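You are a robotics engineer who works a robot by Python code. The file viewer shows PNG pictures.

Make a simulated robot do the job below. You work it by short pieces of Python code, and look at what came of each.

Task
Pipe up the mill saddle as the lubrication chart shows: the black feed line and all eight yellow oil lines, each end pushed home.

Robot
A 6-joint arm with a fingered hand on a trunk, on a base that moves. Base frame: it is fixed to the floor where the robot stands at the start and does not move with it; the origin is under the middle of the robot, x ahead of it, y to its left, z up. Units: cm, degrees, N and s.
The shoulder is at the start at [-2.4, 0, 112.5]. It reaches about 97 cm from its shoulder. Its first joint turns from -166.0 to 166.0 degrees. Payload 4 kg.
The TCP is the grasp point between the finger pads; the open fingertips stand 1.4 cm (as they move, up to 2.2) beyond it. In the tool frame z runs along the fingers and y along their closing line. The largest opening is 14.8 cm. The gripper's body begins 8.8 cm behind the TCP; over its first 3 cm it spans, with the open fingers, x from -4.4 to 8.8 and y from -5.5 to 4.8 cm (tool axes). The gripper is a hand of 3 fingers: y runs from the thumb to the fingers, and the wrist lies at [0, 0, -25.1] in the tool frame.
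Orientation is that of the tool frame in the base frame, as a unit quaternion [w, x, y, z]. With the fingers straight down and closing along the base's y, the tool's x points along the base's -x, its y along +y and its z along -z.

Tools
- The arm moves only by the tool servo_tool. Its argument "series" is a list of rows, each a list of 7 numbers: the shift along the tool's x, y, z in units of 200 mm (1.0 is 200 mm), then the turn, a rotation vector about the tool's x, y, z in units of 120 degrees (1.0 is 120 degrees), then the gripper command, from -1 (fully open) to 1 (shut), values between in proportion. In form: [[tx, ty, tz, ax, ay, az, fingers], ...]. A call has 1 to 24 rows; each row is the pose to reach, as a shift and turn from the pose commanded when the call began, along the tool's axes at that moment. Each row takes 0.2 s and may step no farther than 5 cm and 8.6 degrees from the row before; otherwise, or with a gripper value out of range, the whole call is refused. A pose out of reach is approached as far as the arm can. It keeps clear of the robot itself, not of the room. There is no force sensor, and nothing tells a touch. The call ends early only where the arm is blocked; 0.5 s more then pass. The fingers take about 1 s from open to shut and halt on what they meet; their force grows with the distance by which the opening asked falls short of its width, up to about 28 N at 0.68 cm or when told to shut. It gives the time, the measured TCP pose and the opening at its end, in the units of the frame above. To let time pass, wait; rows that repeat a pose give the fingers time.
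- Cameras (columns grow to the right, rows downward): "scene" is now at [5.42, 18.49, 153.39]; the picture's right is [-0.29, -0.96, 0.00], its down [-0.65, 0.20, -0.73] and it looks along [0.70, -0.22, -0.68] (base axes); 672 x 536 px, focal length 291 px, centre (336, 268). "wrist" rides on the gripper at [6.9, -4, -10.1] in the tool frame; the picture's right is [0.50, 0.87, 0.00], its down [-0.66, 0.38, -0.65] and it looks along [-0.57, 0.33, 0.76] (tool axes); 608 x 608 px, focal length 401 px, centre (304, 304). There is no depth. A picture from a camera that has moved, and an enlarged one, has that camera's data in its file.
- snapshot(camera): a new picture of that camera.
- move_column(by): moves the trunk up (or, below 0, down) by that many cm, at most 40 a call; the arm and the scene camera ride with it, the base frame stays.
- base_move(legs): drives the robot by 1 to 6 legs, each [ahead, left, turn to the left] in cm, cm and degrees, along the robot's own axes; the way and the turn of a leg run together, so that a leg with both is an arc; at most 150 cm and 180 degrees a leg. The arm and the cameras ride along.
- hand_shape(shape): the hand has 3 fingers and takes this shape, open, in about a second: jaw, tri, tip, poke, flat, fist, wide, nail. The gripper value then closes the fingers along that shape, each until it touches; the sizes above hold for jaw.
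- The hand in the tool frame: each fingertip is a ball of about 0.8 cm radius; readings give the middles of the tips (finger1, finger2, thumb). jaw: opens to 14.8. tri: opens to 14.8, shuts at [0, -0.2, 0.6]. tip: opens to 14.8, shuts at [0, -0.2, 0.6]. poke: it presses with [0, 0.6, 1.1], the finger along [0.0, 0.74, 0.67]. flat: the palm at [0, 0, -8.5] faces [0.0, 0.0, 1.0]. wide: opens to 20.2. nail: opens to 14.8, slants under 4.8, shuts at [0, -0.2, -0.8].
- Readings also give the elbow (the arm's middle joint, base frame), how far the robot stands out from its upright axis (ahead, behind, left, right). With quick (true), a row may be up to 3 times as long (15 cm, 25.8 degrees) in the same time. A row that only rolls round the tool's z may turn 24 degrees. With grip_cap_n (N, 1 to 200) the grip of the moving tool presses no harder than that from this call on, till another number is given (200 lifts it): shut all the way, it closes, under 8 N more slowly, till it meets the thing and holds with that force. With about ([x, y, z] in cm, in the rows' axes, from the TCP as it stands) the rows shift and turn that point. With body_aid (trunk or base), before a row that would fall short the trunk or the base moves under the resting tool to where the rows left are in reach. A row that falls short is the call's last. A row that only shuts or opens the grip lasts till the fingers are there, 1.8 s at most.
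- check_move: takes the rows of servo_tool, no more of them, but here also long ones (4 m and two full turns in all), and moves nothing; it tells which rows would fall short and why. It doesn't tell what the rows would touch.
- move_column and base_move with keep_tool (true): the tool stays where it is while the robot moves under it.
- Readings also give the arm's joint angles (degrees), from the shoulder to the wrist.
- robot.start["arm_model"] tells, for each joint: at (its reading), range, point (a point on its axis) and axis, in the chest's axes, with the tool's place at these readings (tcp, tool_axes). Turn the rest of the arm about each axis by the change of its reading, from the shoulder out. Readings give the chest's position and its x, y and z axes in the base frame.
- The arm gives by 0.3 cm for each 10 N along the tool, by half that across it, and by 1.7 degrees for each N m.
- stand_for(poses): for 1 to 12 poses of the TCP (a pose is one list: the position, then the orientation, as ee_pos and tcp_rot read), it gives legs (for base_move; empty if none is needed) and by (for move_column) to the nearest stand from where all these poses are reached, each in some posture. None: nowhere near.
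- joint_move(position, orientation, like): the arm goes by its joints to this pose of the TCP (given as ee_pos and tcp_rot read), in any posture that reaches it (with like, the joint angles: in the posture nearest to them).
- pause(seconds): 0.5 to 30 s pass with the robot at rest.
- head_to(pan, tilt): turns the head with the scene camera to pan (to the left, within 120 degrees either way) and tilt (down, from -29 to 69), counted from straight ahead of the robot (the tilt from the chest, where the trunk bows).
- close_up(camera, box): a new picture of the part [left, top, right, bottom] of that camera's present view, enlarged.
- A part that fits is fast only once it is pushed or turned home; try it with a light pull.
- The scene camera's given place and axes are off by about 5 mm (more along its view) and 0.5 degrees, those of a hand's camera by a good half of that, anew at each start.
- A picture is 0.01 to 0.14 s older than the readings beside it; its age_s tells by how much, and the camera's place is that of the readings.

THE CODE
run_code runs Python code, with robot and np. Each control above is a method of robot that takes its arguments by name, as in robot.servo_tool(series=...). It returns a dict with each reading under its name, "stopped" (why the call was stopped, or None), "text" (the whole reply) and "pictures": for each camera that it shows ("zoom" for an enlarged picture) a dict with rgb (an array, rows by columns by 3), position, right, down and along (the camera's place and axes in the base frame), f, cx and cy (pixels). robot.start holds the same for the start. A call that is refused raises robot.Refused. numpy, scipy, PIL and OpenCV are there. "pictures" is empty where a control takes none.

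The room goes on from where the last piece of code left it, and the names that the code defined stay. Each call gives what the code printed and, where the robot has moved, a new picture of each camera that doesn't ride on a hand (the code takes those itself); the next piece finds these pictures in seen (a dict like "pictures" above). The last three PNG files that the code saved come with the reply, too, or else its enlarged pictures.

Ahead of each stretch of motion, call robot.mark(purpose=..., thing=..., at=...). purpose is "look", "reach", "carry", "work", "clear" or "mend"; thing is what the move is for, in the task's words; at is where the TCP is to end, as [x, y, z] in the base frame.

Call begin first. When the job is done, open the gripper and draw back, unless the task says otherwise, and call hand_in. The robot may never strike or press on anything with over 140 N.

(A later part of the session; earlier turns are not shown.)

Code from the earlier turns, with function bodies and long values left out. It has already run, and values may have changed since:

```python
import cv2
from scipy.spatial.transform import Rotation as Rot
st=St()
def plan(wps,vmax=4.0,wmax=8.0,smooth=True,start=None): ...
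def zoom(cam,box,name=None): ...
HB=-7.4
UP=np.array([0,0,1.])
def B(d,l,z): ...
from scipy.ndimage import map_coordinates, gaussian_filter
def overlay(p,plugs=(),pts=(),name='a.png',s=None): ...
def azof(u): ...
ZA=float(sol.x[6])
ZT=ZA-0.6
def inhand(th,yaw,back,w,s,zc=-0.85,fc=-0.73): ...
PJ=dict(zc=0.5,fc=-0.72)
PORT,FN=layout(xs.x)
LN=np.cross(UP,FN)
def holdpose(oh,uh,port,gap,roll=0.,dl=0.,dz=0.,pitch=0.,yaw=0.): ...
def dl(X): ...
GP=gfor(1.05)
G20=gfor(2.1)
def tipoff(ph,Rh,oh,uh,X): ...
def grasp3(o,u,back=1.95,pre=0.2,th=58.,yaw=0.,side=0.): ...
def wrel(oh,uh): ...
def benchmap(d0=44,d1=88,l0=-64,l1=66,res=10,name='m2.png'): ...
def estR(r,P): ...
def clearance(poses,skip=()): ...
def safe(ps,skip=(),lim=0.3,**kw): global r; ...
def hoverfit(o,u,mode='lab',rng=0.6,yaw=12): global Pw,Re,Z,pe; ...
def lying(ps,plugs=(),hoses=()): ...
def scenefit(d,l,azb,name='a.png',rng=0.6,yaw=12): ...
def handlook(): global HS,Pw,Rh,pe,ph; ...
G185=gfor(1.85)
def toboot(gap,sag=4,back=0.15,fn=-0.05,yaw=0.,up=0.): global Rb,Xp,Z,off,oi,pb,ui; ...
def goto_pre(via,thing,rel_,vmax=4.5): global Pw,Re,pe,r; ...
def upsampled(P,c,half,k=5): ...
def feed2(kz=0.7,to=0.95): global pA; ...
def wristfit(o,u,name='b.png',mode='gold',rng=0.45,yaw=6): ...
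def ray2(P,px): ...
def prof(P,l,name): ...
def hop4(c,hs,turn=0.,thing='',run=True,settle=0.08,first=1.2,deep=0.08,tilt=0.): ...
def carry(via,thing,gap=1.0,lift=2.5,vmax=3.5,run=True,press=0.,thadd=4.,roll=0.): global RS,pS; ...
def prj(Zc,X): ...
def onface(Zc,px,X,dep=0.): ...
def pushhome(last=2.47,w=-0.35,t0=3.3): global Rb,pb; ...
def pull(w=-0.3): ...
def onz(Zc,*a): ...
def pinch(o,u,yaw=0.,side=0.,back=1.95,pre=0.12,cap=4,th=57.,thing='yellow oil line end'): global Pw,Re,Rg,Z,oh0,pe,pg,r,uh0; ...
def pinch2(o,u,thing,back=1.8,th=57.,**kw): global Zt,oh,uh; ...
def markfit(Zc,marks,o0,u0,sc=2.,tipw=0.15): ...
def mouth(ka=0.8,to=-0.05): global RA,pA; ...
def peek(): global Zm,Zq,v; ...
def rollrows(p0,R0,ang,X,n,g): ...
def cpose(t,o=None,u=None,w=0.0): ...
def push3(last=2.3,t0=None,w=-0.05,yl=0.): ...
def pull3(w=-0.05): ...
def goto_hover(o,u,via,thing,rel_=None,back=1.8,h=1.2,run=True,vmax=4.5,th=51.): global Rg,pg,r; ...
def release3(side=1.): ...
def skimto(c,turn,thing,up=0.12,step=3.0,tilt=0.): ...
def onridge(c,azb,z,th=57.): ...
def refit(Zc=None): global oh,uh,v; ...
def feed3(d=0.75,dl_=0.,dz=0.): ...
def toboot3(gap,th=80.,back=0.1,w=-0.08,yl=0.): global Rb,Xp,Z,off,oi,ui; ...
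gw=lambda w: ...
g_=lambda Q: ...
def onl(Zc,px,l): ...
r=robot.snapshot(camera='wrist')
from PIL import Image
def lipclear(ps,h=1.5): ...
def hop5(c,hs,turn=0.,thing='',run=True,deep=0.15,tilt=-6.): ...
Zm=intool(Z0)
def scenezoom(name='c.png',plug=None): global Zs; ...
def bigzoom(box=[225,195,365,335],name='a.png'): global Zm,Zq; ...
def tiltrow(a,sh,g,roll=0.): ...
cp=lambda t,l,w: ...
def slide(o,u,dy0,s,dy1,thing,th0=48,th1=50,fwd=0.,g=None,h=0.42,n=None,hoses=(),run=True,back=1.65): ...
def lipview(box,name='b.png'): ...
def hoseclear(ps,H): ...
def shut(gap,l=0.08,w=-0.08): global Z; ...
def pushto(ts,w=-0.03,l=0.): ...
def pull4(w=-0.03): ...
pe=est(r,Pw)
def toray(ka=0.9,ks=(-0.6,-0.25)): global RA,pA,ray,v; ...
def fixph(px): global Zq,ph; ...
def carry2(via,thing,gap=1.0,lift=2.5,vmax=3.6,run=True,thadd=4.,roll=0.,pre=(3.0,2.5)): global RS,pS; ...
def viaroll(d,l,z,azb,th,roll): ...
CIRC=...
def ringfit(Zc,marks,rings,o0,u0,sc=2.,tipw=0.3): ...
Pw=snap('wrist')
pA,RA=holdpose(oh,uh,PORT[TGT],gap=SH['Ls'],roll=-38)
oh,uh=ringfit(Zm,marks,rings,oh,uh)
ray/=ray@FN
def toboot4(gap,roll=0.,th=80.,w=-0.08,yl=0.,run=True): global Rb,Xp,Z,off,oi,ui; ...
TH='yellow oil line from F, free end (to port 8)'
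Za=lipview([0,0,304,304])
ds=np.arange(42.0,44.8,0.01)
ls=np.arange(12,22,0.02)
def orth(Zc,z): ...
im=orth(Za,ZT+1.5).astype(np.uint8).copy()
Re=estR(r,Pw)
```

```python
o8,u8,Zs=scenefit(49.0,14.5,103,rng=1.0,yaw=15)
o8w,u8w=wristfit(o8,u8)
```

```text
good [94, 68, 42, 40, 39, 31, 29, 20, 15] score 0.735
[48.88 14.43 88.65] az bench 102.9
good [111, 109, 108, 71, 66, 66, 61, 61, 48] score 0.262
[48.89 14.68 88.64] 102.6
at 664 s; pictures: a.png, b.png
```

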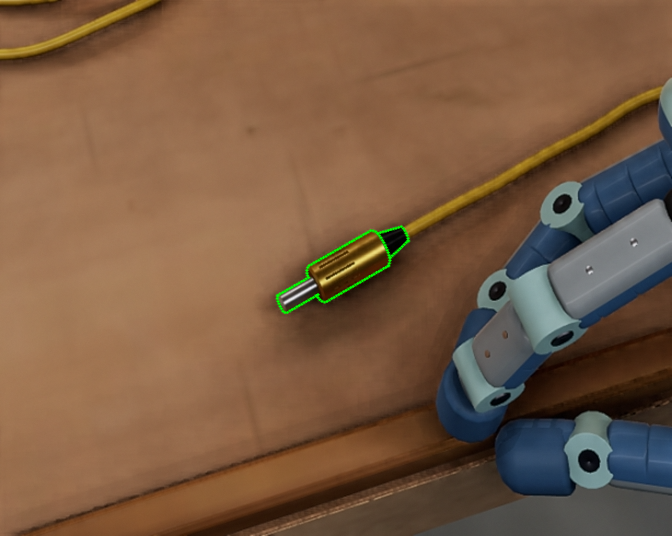

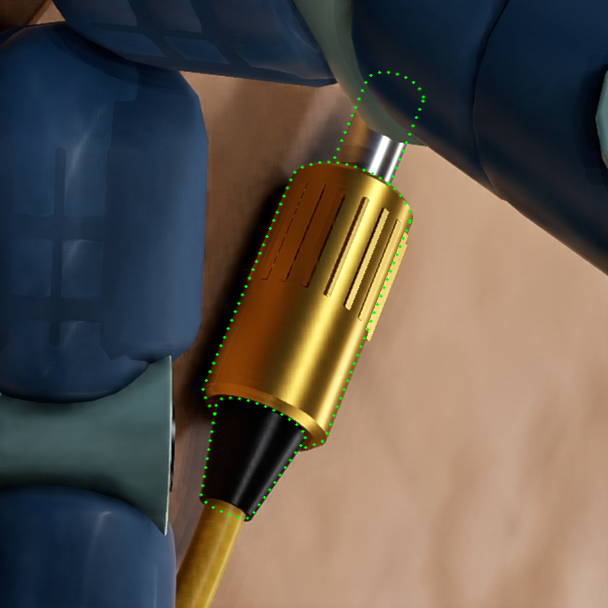

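```python
o8,u8=o8w,u8w
pg,Rg=grasp3(o8,u8,back=1.7,th=50,pre=0.12)
ps=plan([(st.p+UP*1.6,st.R,G20),(pg+UP*3.0,Rg,G20),(pg+UP*1.2,Rg,G20)],vmax=3.5)
print([lipclear([p]) for p in ps]);lying(ps,plugs=[(o8,u8)])
robot.mark(purpose='mend',thing=TH+' (slipped from the pinch; grip anew)',at=pg.tolist())
safe(ps,grip_cap_n=200)
o8,u8=hoverfit(o8,u8,'gold')
```

```text
[np.float64(0.36), np.float64(0.88), np.float64(2.2), np.float64(2.73), np.float64(2.17)]
lying {'plug0': (0.47, 4, 12)}
rows 5 max joint step 5.7 end [  14.   32.  126. -125.  -59.   75.]
clear {}
t 665.7 pos [50.61, 6.51, 90.93] w 2.24 tips [[1.62, 0.93, 0.61], [-1.58, 0.92, 0.61], [-0.04, -1.79, 0.5]] j [14.3, 31.5, 0.0, 125.9, -124.5, -59.5, 74.6] stop None
  err [ 0.09 -0.09  0.1 ] [ 0.29 -0.23 -0.01]
est-cmd [ 0.06 -0.04  0.13]
good [70, 53, 36, 34, 33, 24, 24, 23, 21] score 0.276
[48.78 14.64 88.64] 95.8 moved [[-0.01  0.12 -0.  ]]
free z [48.78 14.61 88.65] pitch -1.5 78
at 666 s; pictures: scene, a.png
```

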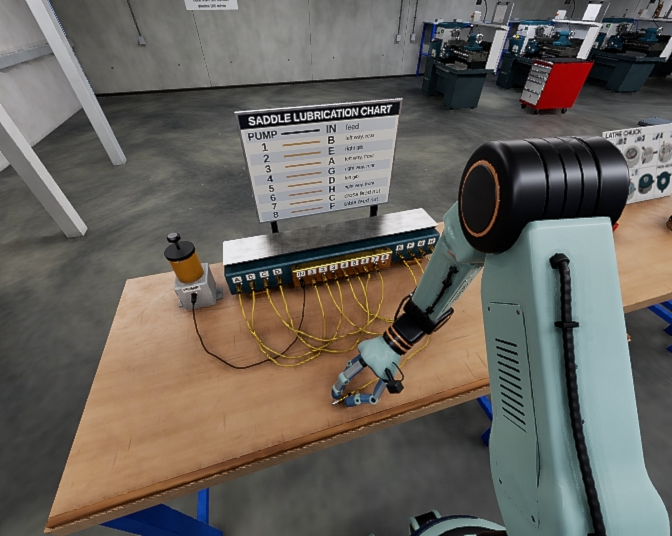

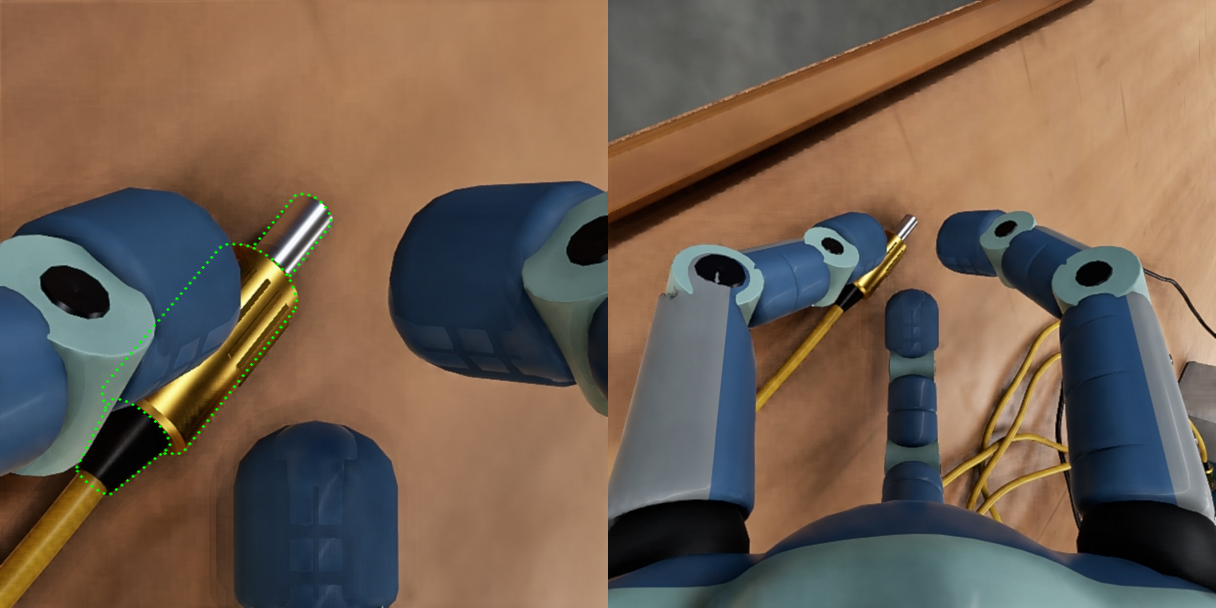

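```python
o8=B(48.80,14.63,ZA);u8=Rot.from_euler('z',95.6,degrees=True).apply([1.,0,0])
pinch2(o8,u8,TH,back=1.7,pre=0.15,th=50)
```

```text
rows 5 max joint step 1.6 end [  14.   34.  125. -124.  -58.   73.]
clear {}
t 667.3 pos [50.35, 6.47, 89.66] w 1.46 tips [[0.92, 0.49, 0.41], [-1.1, 0.92, 0.53], [0.0, -1.23, 0.4]] j [14.0, 33.2, 0.0, 125.6, -124.4, -58.3, 73.7] stop None
  err [-0.05 -0.13  0.15] [-0.28 -0.02  0.09]
lag [-0.01 -0.07  0.22] tips [[-0.69, 0.06, 1.57], [-1.53, -1.37, 0.27], [-1.79, 1.07, 0.37]] half 1.23 R1 1.02 swivel 0.27
s0 0.21 th,yaw,back,w,s [50.88 -1.53  1.84  0.22  0.19] {'good': 83, 'spigot': 25, 'of': 98} [83, 74, 72, 67, 62, 31]
tips rel plug [[-0.77, 0.19, 1.6], [-1.63, -1.24, 0.31], [-1.83, 1.21, 0.36]]
width 1.46
at 667 s; pictures: scene, a.png
```

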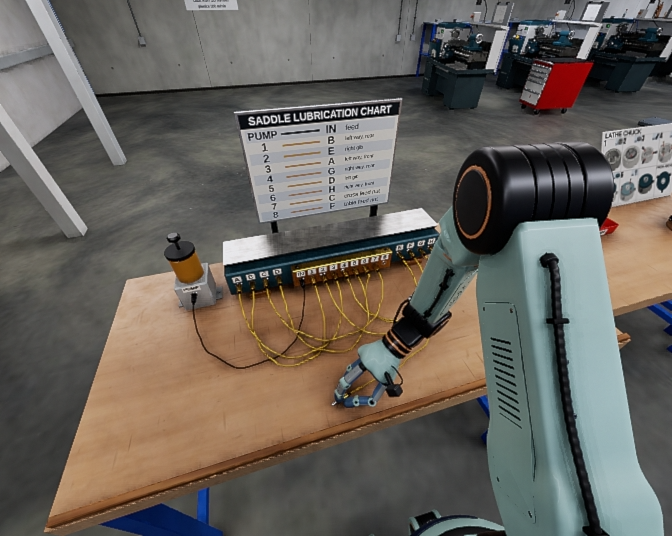

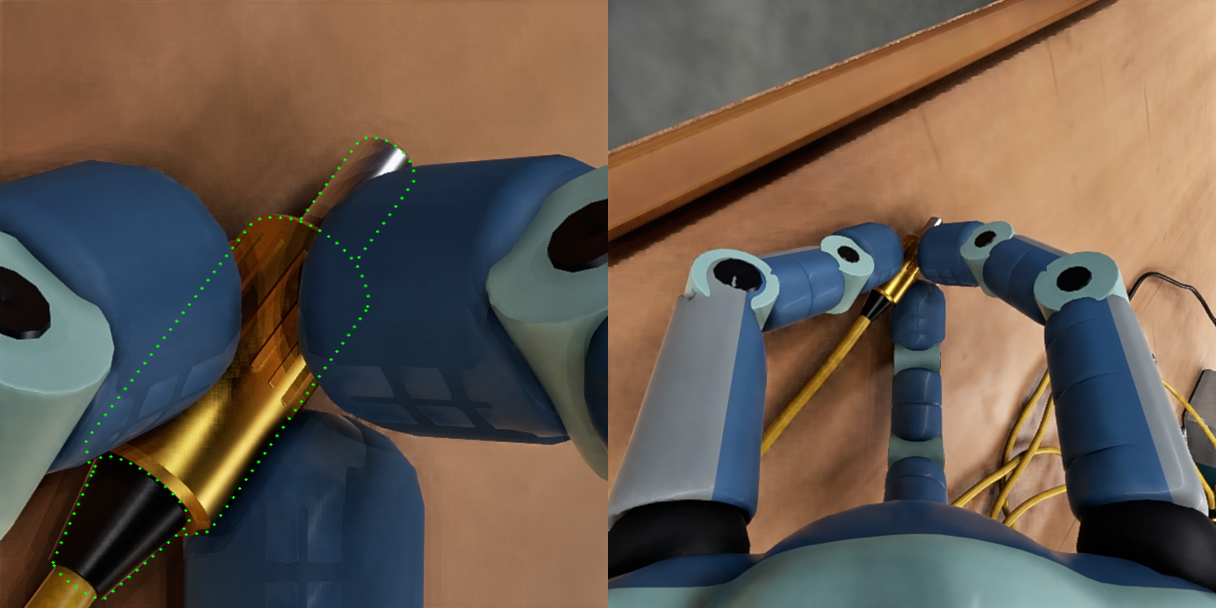

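```python
print(round(azof(Re.apply(uh))-HB,1))
hop5(B(43.22,10.4,ZA),1.5,turn=-6.5,thing=TH)
Re=estR(r,Pw)
```

```text
104.6
[[0.0, 1.28, 0.05], [1.05, 2.65, 0.4], [5.65, 2.95, 0.8], [6.65, 2.5, 1.0], [6.65, 1.95, 1.0], [6.65, 1.5, 1.0]] lip [np.float64(1.9), np.float64(1.94), np.float64(0.69), np.float64(0.29), np.float64(-0.21), np.float64(-0.46)]
rows 6 max joint step 6.8 end [  25.   34.  136. -122.  -61.   62.]
clear {}
t 668.9 pos [44.13, 4.66, 90.57] w 1.47 tips [[1.07, 0.75, 0.57], [-1.1, 0.92, 0.53], [0.05, -1.26, 0.51]] j [24.8, 33.1, 0.0, 135.7, -122.0, -61.1, 62.4] stop None
  err [0.11 0.03 0.14] [ 0.17 -0.14  0.16]
lag [0.13 0.03 0.25]
s0 0.13 th,yaw,back,w,s [47.73 -4.96  2.26 -0.01  0.13] {'good': 61, 'spigot': 16, 'of': 71} [61, 56, 50, 40, 39, 29]
tips rel plug [[-0.88, 0.06, 1.45], [-2.18, -1.25, 0.21], [-2.11, 1.24, -0.07]]
width 1.47
at 669 s; pictures: scene, a.png
```

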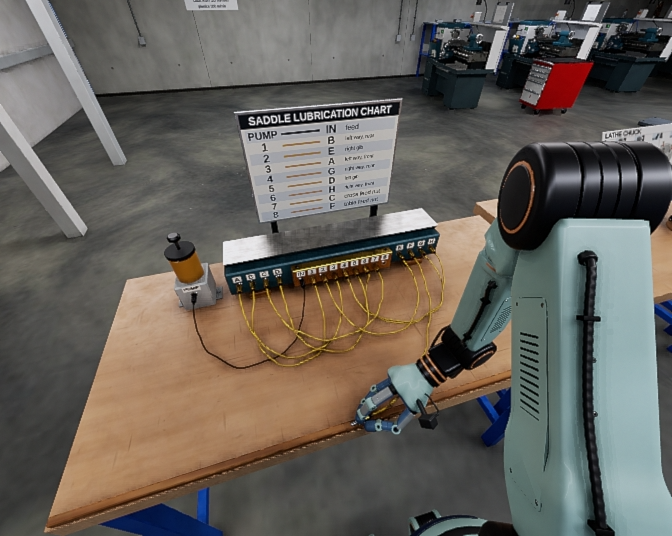

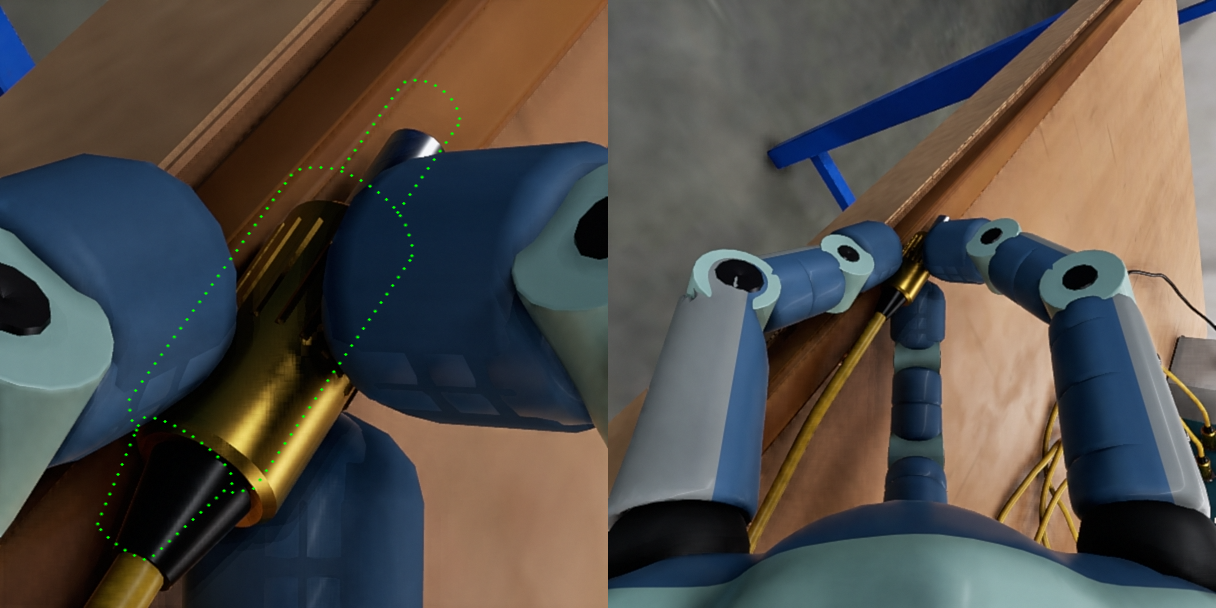

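```python
ph,Rh=pe,Re
bigzoom([228,190,368,330])
```

```text
bore px [[2804. 4331.]] tip px [[968. 161.]]
at 669 s; pictures: a.png
```

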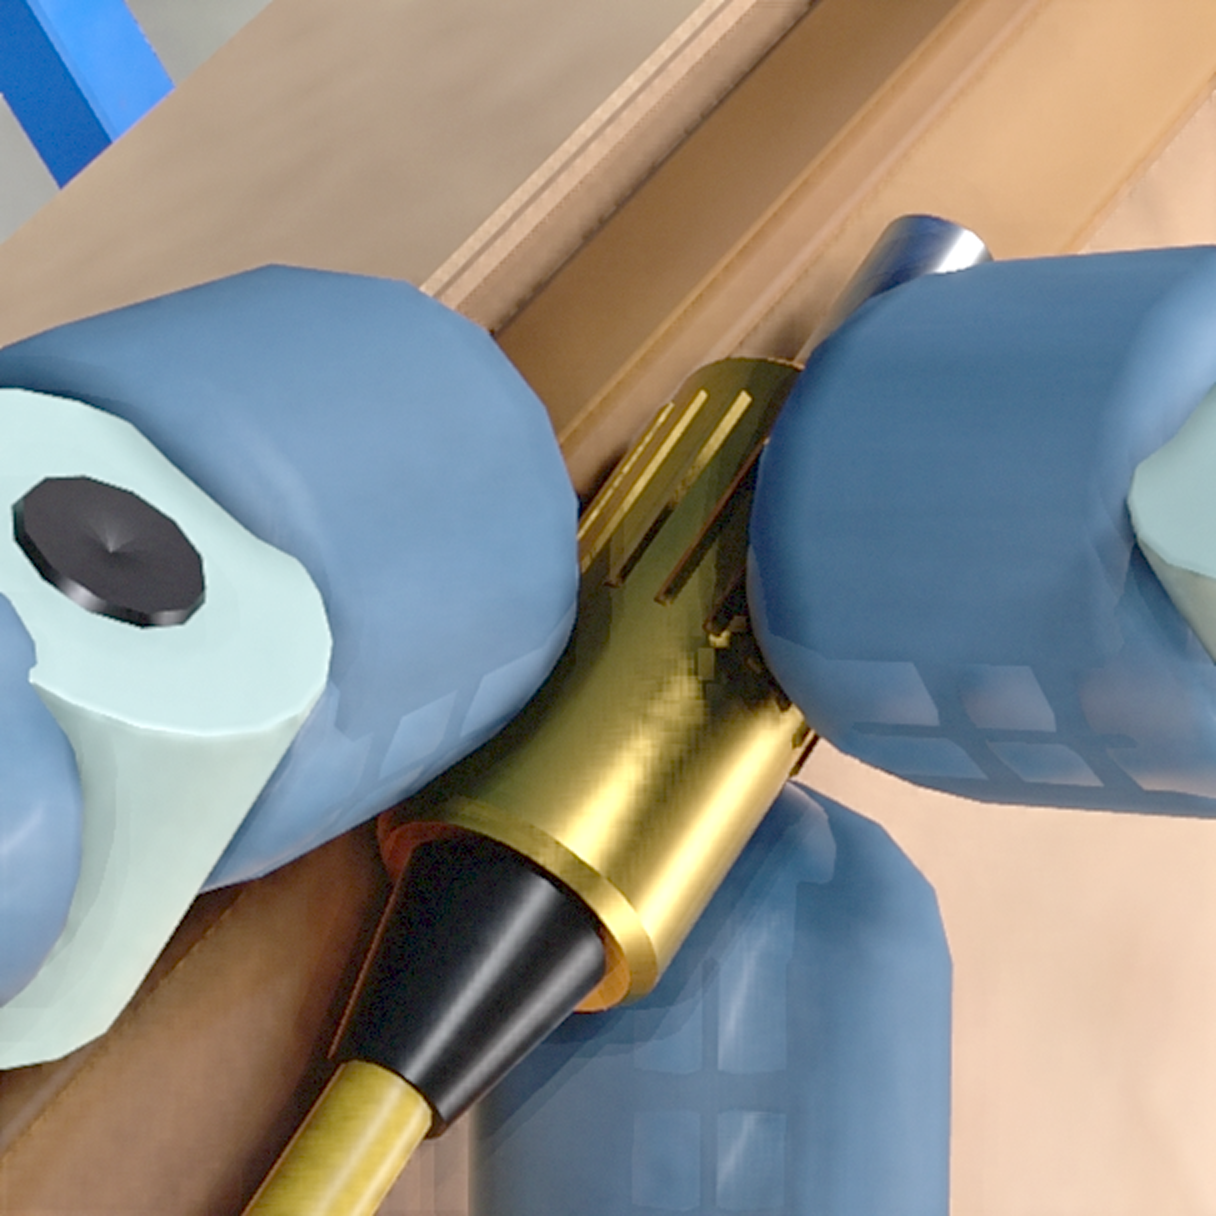

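```python
marks={0:[(893,222),(918,214),(948,219),(975,233),(990,256),(850,286),(820,335)],
1:[(700,368),(735,357),(775,360),(650,425),(600,500),(378,835),(385,865),(790,775),(720,875),(660,975),(630,1001),(590,1012)],
2:[(370,960),(335,1055),(445,1130),(520,1060),(580,1000),(395,895)]}
oh,uh=markfit(Zm,marks,*inhand(55,0,1.8,-0.15,0.13,**PJ),sc=2,tipw=0.3);wrel(oh,uh)
overlay(Zm,[(oh,uh)],name='a.png')
print(dl(pe+Re.apply(oh)).round(2),dl(pe+Re.apply(oh-uh*1.8)).round(2),np.degrees(np.arcsin(Re.apply(uh)[2])).round(1),round(azof(Re.apply(uh))-HB,1))
```

```text
[57.97  1.44  1.82 -0.57 -0.02] [-0.4, -0.1, 0.1, 0.5, -0.9, -1.4, -2.4, 0.6, 0.6, 0.2, 1.5, 0.6, 0.4, 0.7, 0.6, -1.3, -0.3, -0.5, 1.5, -0.9, -1.2, -0.0, 0.0, -0.9, -1.0, -0.4, 0.7, -0.1]
tips rel plug [[-0.71, -0.07, 1.11], [-1.61, -1.39, -0.44], [-1.8, 1.11, -0.51]]
[43.   12.14 90.32] [43.16 10.35 90.38] -1.8 95.2
at 669 s; pictures: scene, a.png
```

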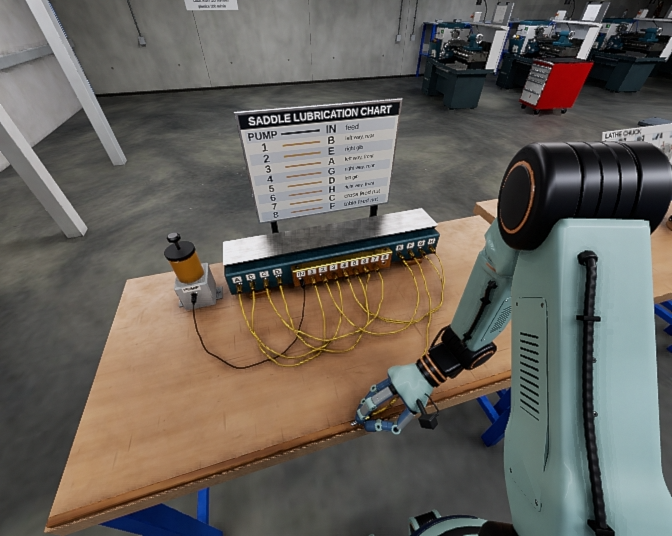

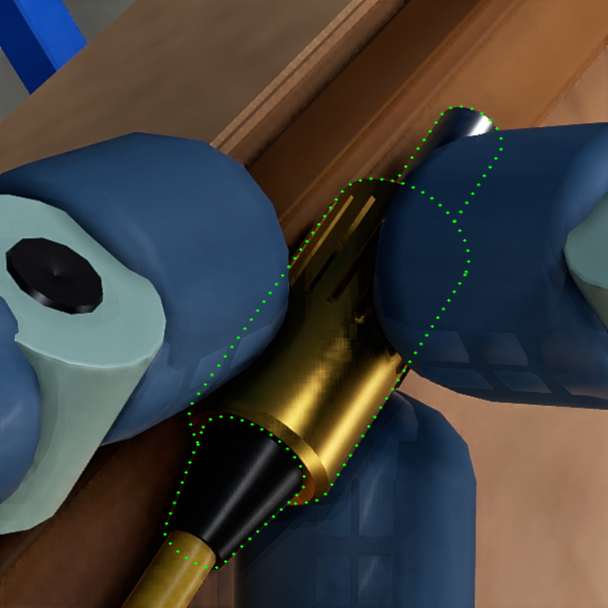

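```python
TGT='8'
benchmap(50,90,-40,20,res=18)
via=[viaroll(52,6,95.5,80,58,0),viaroll(62,-2.5,98,45,60,-10),viaroll(71,-8.5,98,12,63,-24)]
ps=carry2(via,TH,roll=-30,thadd=6,run=False)
print(len(ps),lipclear(ps[1:]))
```

```text
[[25.0, 33.0, 136.0, -122.0, -61.0, 62.0], [28.0, 28.0, 132.0, -120.0, -66.0, 72.0], [33.0, 26.0, 130.0, -106.0, -66.0, 74.0], [35.0, 24.0, 133.0, -85.0, -61.0, 69.0], [28.0, 23.0, 136.0, -53.0, -55.0, 55.0], [17.0, 29.0, 131.0, -13.0, -54.0, 36.0], [13.0, 38.0, 121.0, -1.0, -52.0, 29.0]] 13.5
rows 18 max joint step 13.5 end [ 13.  38. 121.  -1. -52.  29.]
True
clear {'plug7': (1.61, 17, 1), 'manifold': (2.34, 17, 0)}
18 2.64
at 669 s; pictures: m2.png
```

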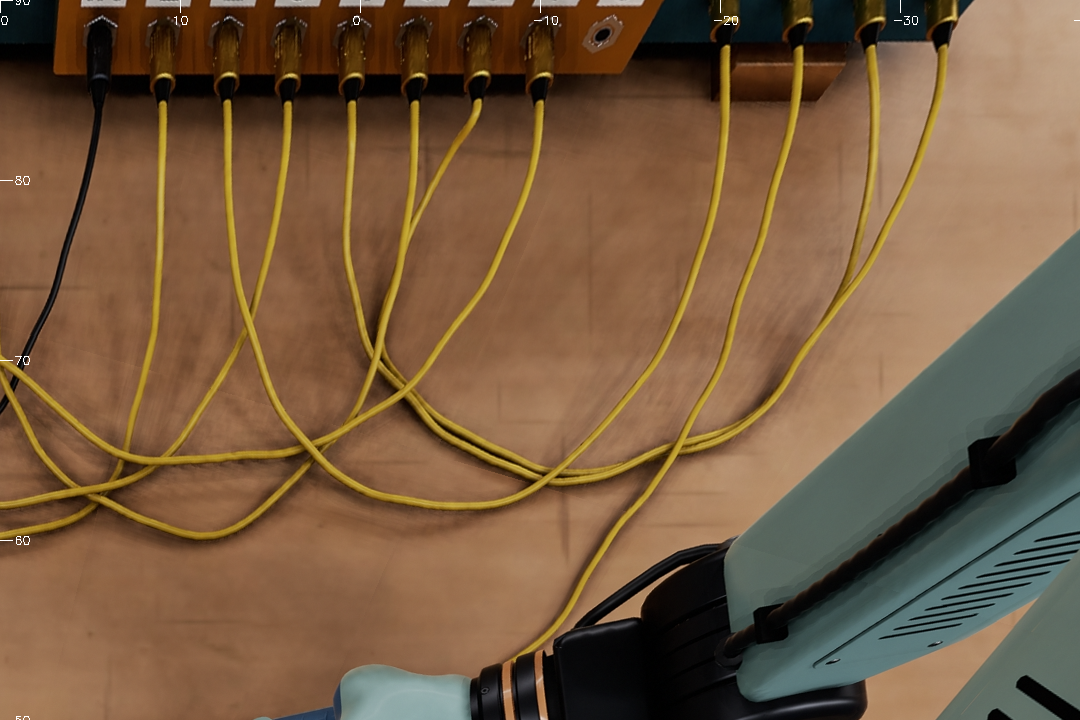

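```python
H7=[B(79.6,-7.2,93.8),B(77,-6.8,92.6),B(74,-5.5,90.2),B(70,-2.5,88.4)]
HE=[B(82.4,-16.56,93.8),B(79,-16.8,92.5),B(75,-16.8,90),B(70,-15.8,88.4)]
for ro in (0,-15,-30,-40):
    p_,R_=holdpose(oh,uh,PORT['8'],gap=0.6,roll=ro)
    print(ro,hoseclear([(p_,R_,GP)],H7),hoseclear([(p_,R_,G185)],H7),hoseclear([(p_,R_,G185)],HE),end=' ');clearance([(p_,R_,GP)]);clearance([(p_,R_,G185)])
```

```text
0 (0.05, 27) (-0.21, 27) (2.55, 18) clear {'manifold': (0.49, 0, 0), 'plug6': (2.86, 0, 29), 'plug7': (0.17, 0, 27)}
clear {'manifold': (0.28, 0, 0), 'plug6': (2.7, 0, 29), 'plug7': (0.02, 0, 26)}
-15 (-0.25, 30) (-0.44, 29) (3.03, 15) clear {'manifold': (0.49, 0, 0), 'plug6': (2.99, 0, 29), 'plug7': (0.43, 0, 27)}
clear {'manifold': (0.28, 0, 0), 'plug6': (2.89, 0, 29), 'plug7': (0.45, 0, 26)}
-30 (-0.35, 30) (-0.43, 30) (3.48, 15) clear {'manifold': (0.49, 0, 0), 'plug7': (0.88, 0, 27)}
clear {'manifold': (0.28, 0, 0), 'plug7': (0.99, 0, 26)}
-40 (-0.22, 31) (-0.27, 31) (3.76, 13) clear {'manifold': (0.49, 0, 0), 'plug7': (1.0, 0, 2)}
clear {'manifold': (0.28, 0, 0), 'plug7': (0.99, 0, 1)}
at 669 s; pictures: none, as the robot has not moved
```

```python
carry2(via,TH,roll=-30,thadd=6)
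bigzoom([228,190,368,330],name='b.png')
```

```text
[[25.0, 33.0, 136.0, -122.0, -61.0, 62.0], [28.0, 28.0, 132.0, -120.0, -66.0, 72.0], [33.0, 26.0, 130.0, -106.0, -66.0, 74.0], [35.0, 24.0, 133.0, -85.0, -61.0, 69.0], [28.0, 23.0, 136.0, -53.0, -55.0, 55.0], [17.0, 29.0, 131.0, -13.0, -54.0, 36.0], [13.0, 38.0, 121.0, -1.0, -52.0, 29.0]] 13.5
rows 18 max joint step 13.5 end [ 13.  38. 121.  -1. -52.  29.]
clear {'plug7': (1.61, 17, 1), 'manifold': (2.34, 17, 0)}
t 673.0 pos [76.37, -19.99, 94.1] w 1.18 tips [[0.87, 0.56, 0.39], [-1.09, 0.78, 0.61], [0.05, -1.26, 0.51]] j [12.5, 37.5, 0.0, 120.8, -0.3, -52.8, 28.8] stop None
  err [0.03 0.28 0.02] [-0.09  0.01  0.31]
[('8', np.float64(1.01))]
dp [ 0.13  0.16 -0.03] dr [0.   0.01 0.05] res [0.0, -0.1]
s0 0.06 th,yaw,back,w,s [63.06  3.9   2.01 -0.35  0.05] {'good': 71, 'spigot': 13, 'of': 82} [71, 68, 62, 59, 55, 34]
tip: depth -0.71 left 0.04 up -0.02 yaw -1.6 pitch 2.0
lag [0.11 0.3  0.02] width 1.18
bore px [[954. 195.]] tip px [[894. 284.]]
at 673 s; pictures: scene, a.png, b.png
```

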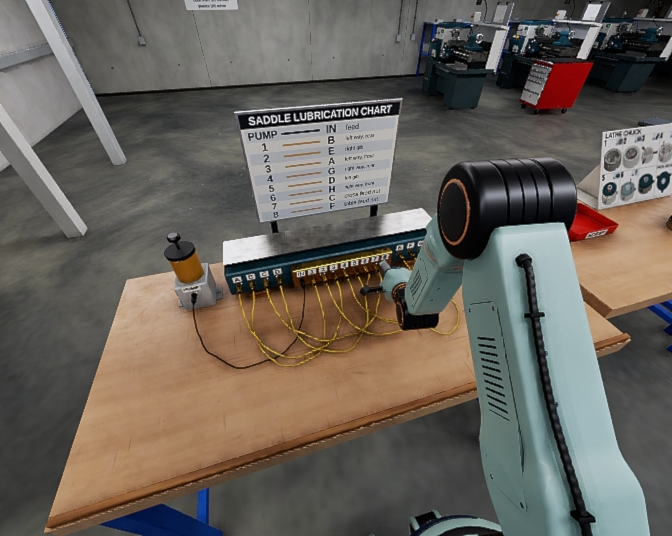

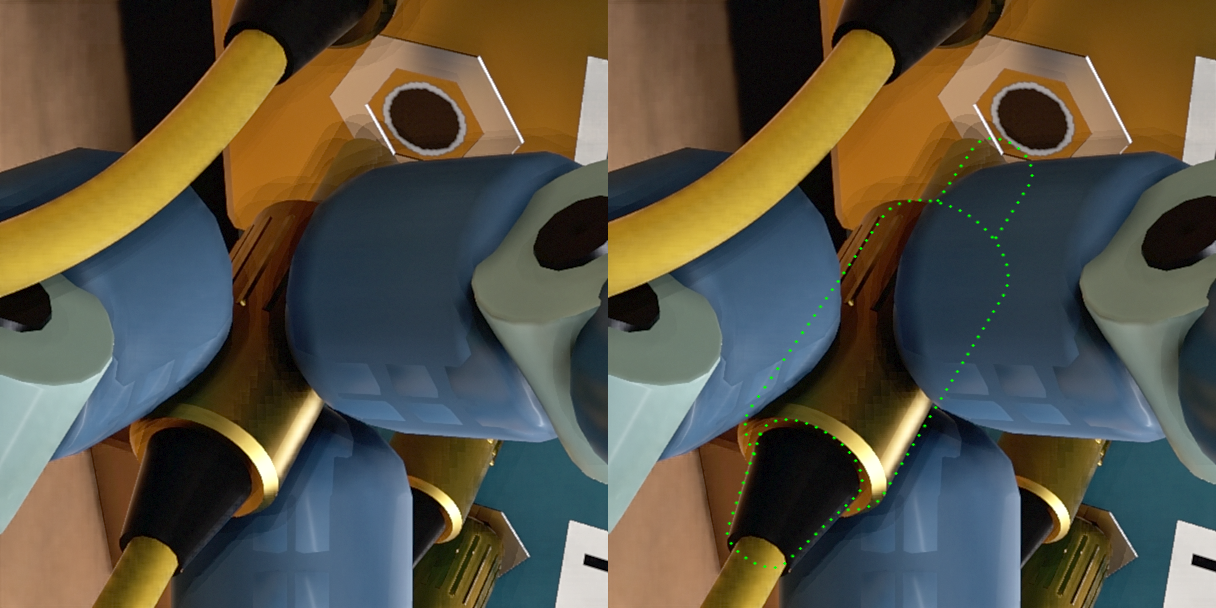

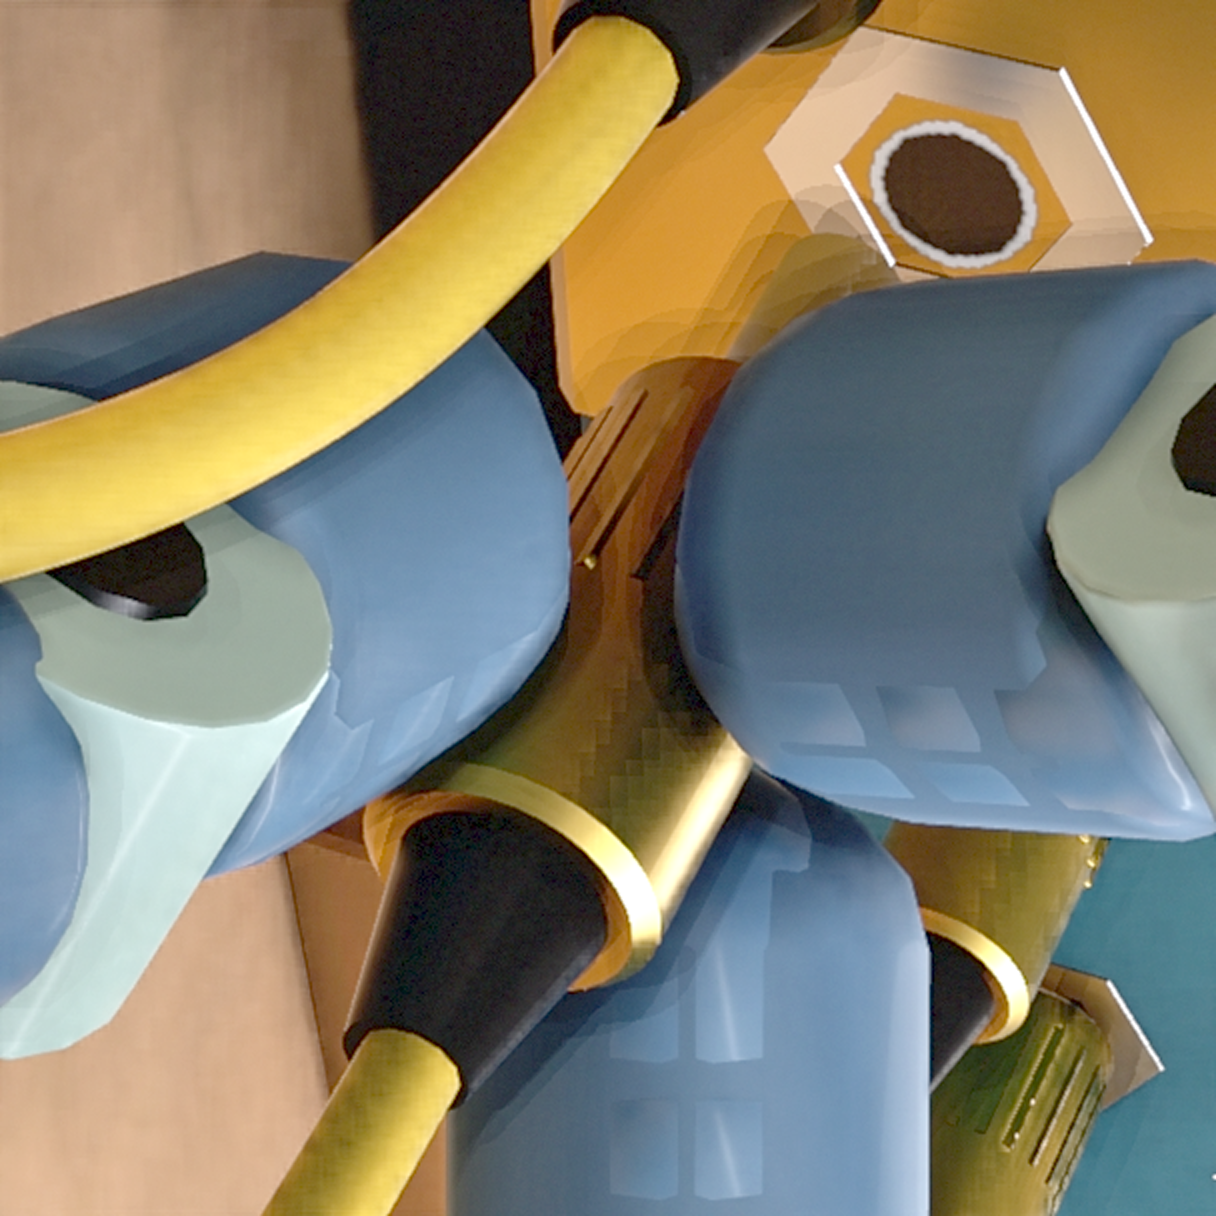

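```python
Z0=zoom('wrist',[283,190,363,270],None)
a=np.asarray(Z0['rgb']).astype(float);im=np.clip((a/255.)**0.6*330,0,255).astype(np.uint8);Image.fromarray(cv2.resize(im,None,fx=2,fy=2,interpolation=cv2.INTER_CUBIC)).save('a.png');print(CIRC)
```

```text
{'A': (-2.5100000000000002, 0.615), 'B': (-2.6, 0.525), 'C': (-2.6, 0.445), 'D': (-3.49, 0.25)}
at 673 s; pictures: a.png
```

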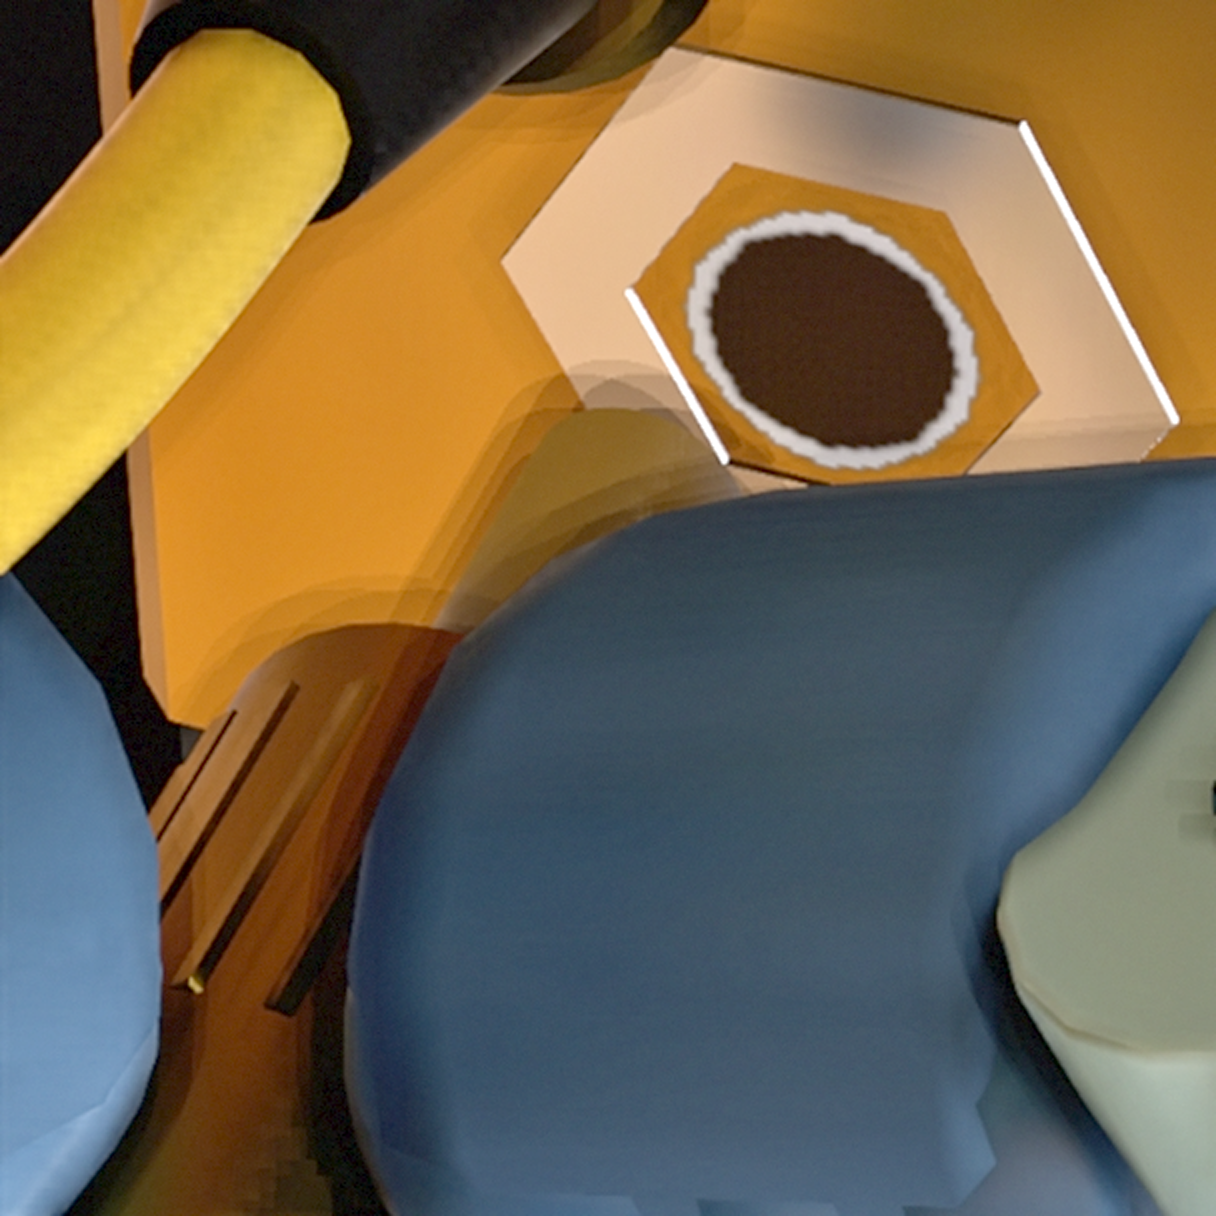

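```python
marks={0:[(729,354),(758,300),(786,253),(809,234),(832,233),(858,238),(883,255),(902,281)],
1:[(610,400),(629,377),(658,362),(695,356),(738,361),(563,466),(363,825),(368,855),(750,762),(700,862),(662,935),(640,972),(600,988)],
2:[(380,900),(360,980),(343,1040),(463,1103),(530,1030),(590,965)]}
rings={'A':[(440,764),(500,770),(560,795),(610,835),(645,880)],'B':[(440,790),(500,797),(560,830),(605,875),(630,925)],'C':[(420,822),(470,811),(530,822),(580,865),(605,915)]}
o1,u1=markfit(Zm,marks,oh,uh,sc=2,tipw=0.3);tipoff(ph,Rh,o1,u1,PORT[TGT])
oh,uh=ringfit(Zm,marks,rings,oh,uh);wrel(oh,uh)
fixph((953,194));v=tipoff(ph,Rh,oh,uh,PORT[TGT]);overlay(Zm,[(oh,uh)],name='a.png')
```

```text
[66.74  3.15  1.75 -0.49 -0.11] [-1.2, -0.4, -0.5, 0.1, -0.3, 0.1, -0.1, 0.0, 0.2, 0.4, 0.2, 0.1, 0.2, 2.1, -0.0, 0.2, -0.9, -0.3, -0.4, 0.7, 0.3, -0.1, -0.7, -0.3, 0.4, -0.1, -0.5, 0.1, 0.4, -0.6]
tip: depth -0.95 left 0.19 up -0.17 yaw -2.8 pitch -1.5
[66.3   2.76  1.79 -0.45 -0.07] sd [0.23 0.21 0.04 0.04 0.03] [-1.2, -0.5, -0.6, -0.1, -0.6, -0.1, -0.2, -0.0, 0.3, 0.6, 0.5, 0.6, 0.7, 2.3, -0.0, 0.1, -0.6, -0.0, -0.1, 0.7, 0.1, 0.1, -0.6, -0.3, 0.2, -0.2, -0.5, -1.4, -1.0, -0.8, -1.4, -1.1, 1.4, 1.9, 0.8, -0.1, 0.6, -1.6, -0.1, 2.4, 0.6, -0.8, 0.2, 0.2, -0.5]
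tips rel plug [[-1.18, -0.03, 1.31], [-1.56, -1.28, -0.28], [-1.76, 1.05, -0.28]]
ph shift [-0. -0.  0.]
tip: depth -0.91 left 0.16 up -0.18 yaw -2.3 pitch -1.4
at 673 s; pictures: scene, a.png
```

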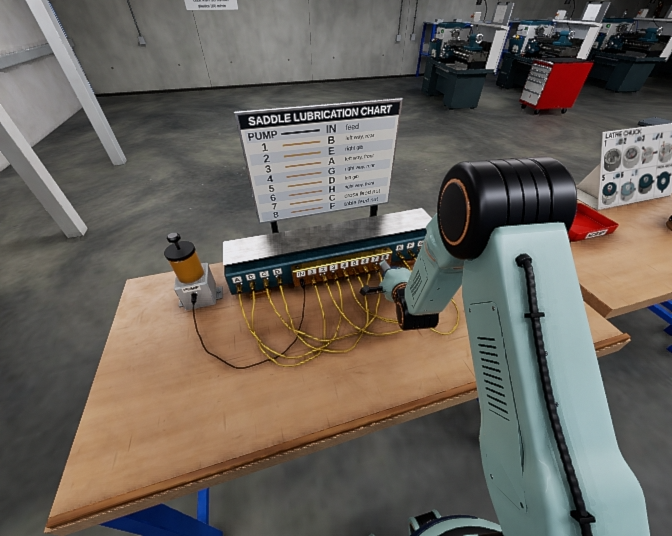

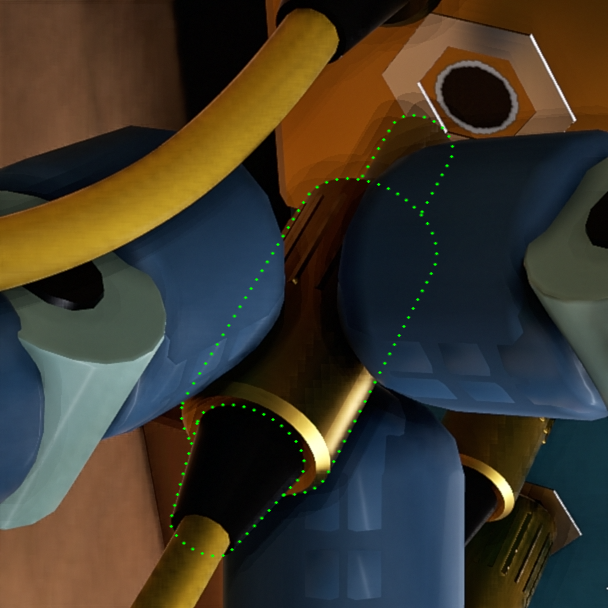

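```python
toray(0.9,ks=(-0.5,-0.25))
```

```text
ray [ 1.   -0.86 -0.34]
rows 2 max joint step 3.8 end [ 14.  38. 120.  -4. -54.  31.]
clear {'manifold': (1.73, 1, 0), 'plug7': (1.26, 0, 25)}
t 673.8 pos [76.97, -20.22, 94.48] w 1.14 tips [[0.87, 0.56, 0.39], [-1.09, 0.78, 0.61], [0.02, -1.26, 0.65]] j [13.5, 38.1, 0.0, 119.9, -3.7, -53.8, 30.1] stop None
  err [-0.    0.19  0.2 ] [-0.19 -0.17 -0.01]
dp [0. 0. 0.] dr [0. 0. 0.] res []
[] lag [0.01 0.16 0.18] width 1.14
tip: depth -0.35 left 0.07 up 0.25 yaw -0.3 pitch -0.1
bore px [[819. 235.]] tip px [[845. 281.]]
at 674 s; pictures: scene, a.png
```

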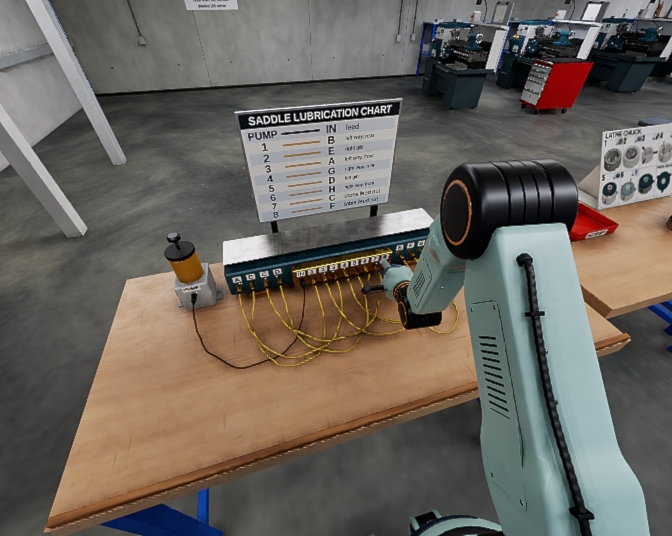

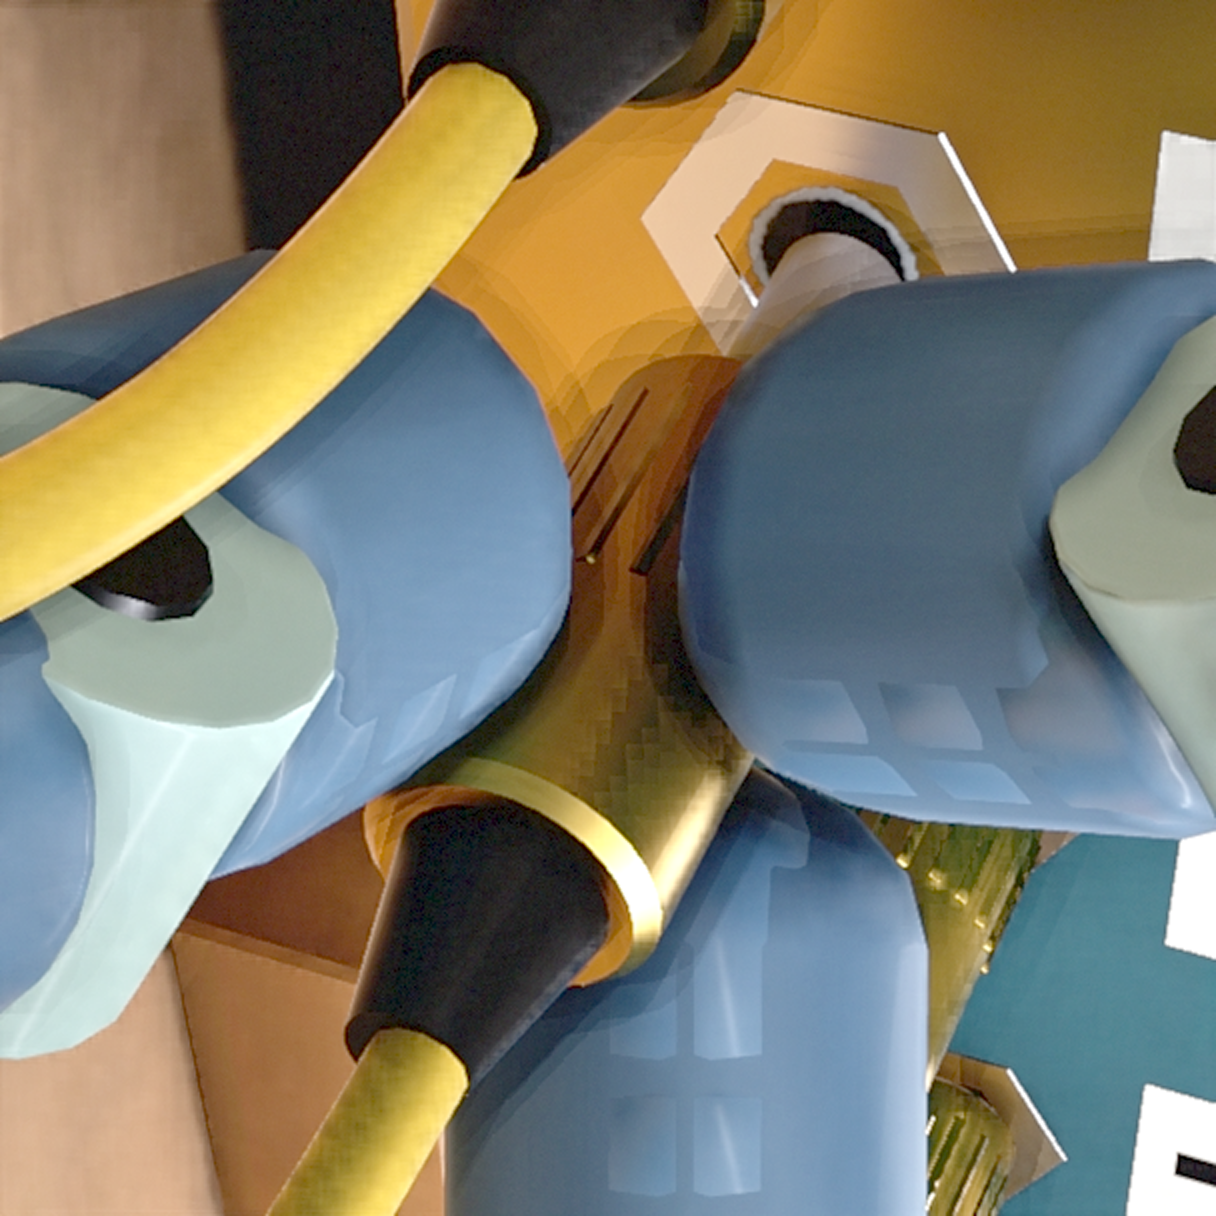

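```python
fixph((833,262));v=tipoff(ph,Rh,oh,uh,PORT[TGT])
pA=st.p-FN*v[0]-LN*v[1]-UP*v[2]
safe([(pA+ray*k,RA,GP) for k in (-0.1,0.06)],lim=-0.3)
handlook();v=tipoff(ph,Rh,oh,uh,PORT[TGT]);bigzoom([228,190,368,330])
```

```text
ph shift [ 0.06  0.08 -0.09]
tip: depth -0.28 left 0.15 up 0.16 yaw -0.3 pitch -0.1
rows 2 max joint step 0.7 end [ 14.  39. 119.  -5. -53.  31.]
clear {'manifold': (1.39, 1, 0), 'plug7': (1.43, 0, 26)}
t 674.6 pos [77.25, -20.57, 94.12] w 1.14 tips [[0.87, 0.56, 0.39], [-1.09, 0.78, 0.61], [0.02, -1.26, 0.65]] j [13.9, 38.6, 0.0, 119.0, -4.1, -53.5, 30.3] stop None
  err [-0.04  0.09  0.01] [-0.19 -0.17 -0.01]
dp [0. 0. 0.] dr [0. 0. 0.] res []
[] lag [-0.04  0.05  0.1 ] width 1.14
tip: depth -0.05 left -0.24 up -0.01 yaw -0.3 pitch -0.1
bore px [[852. 232.]] tip px [[845. 281.]]
at 675 s; pictures: scene, a.png
```

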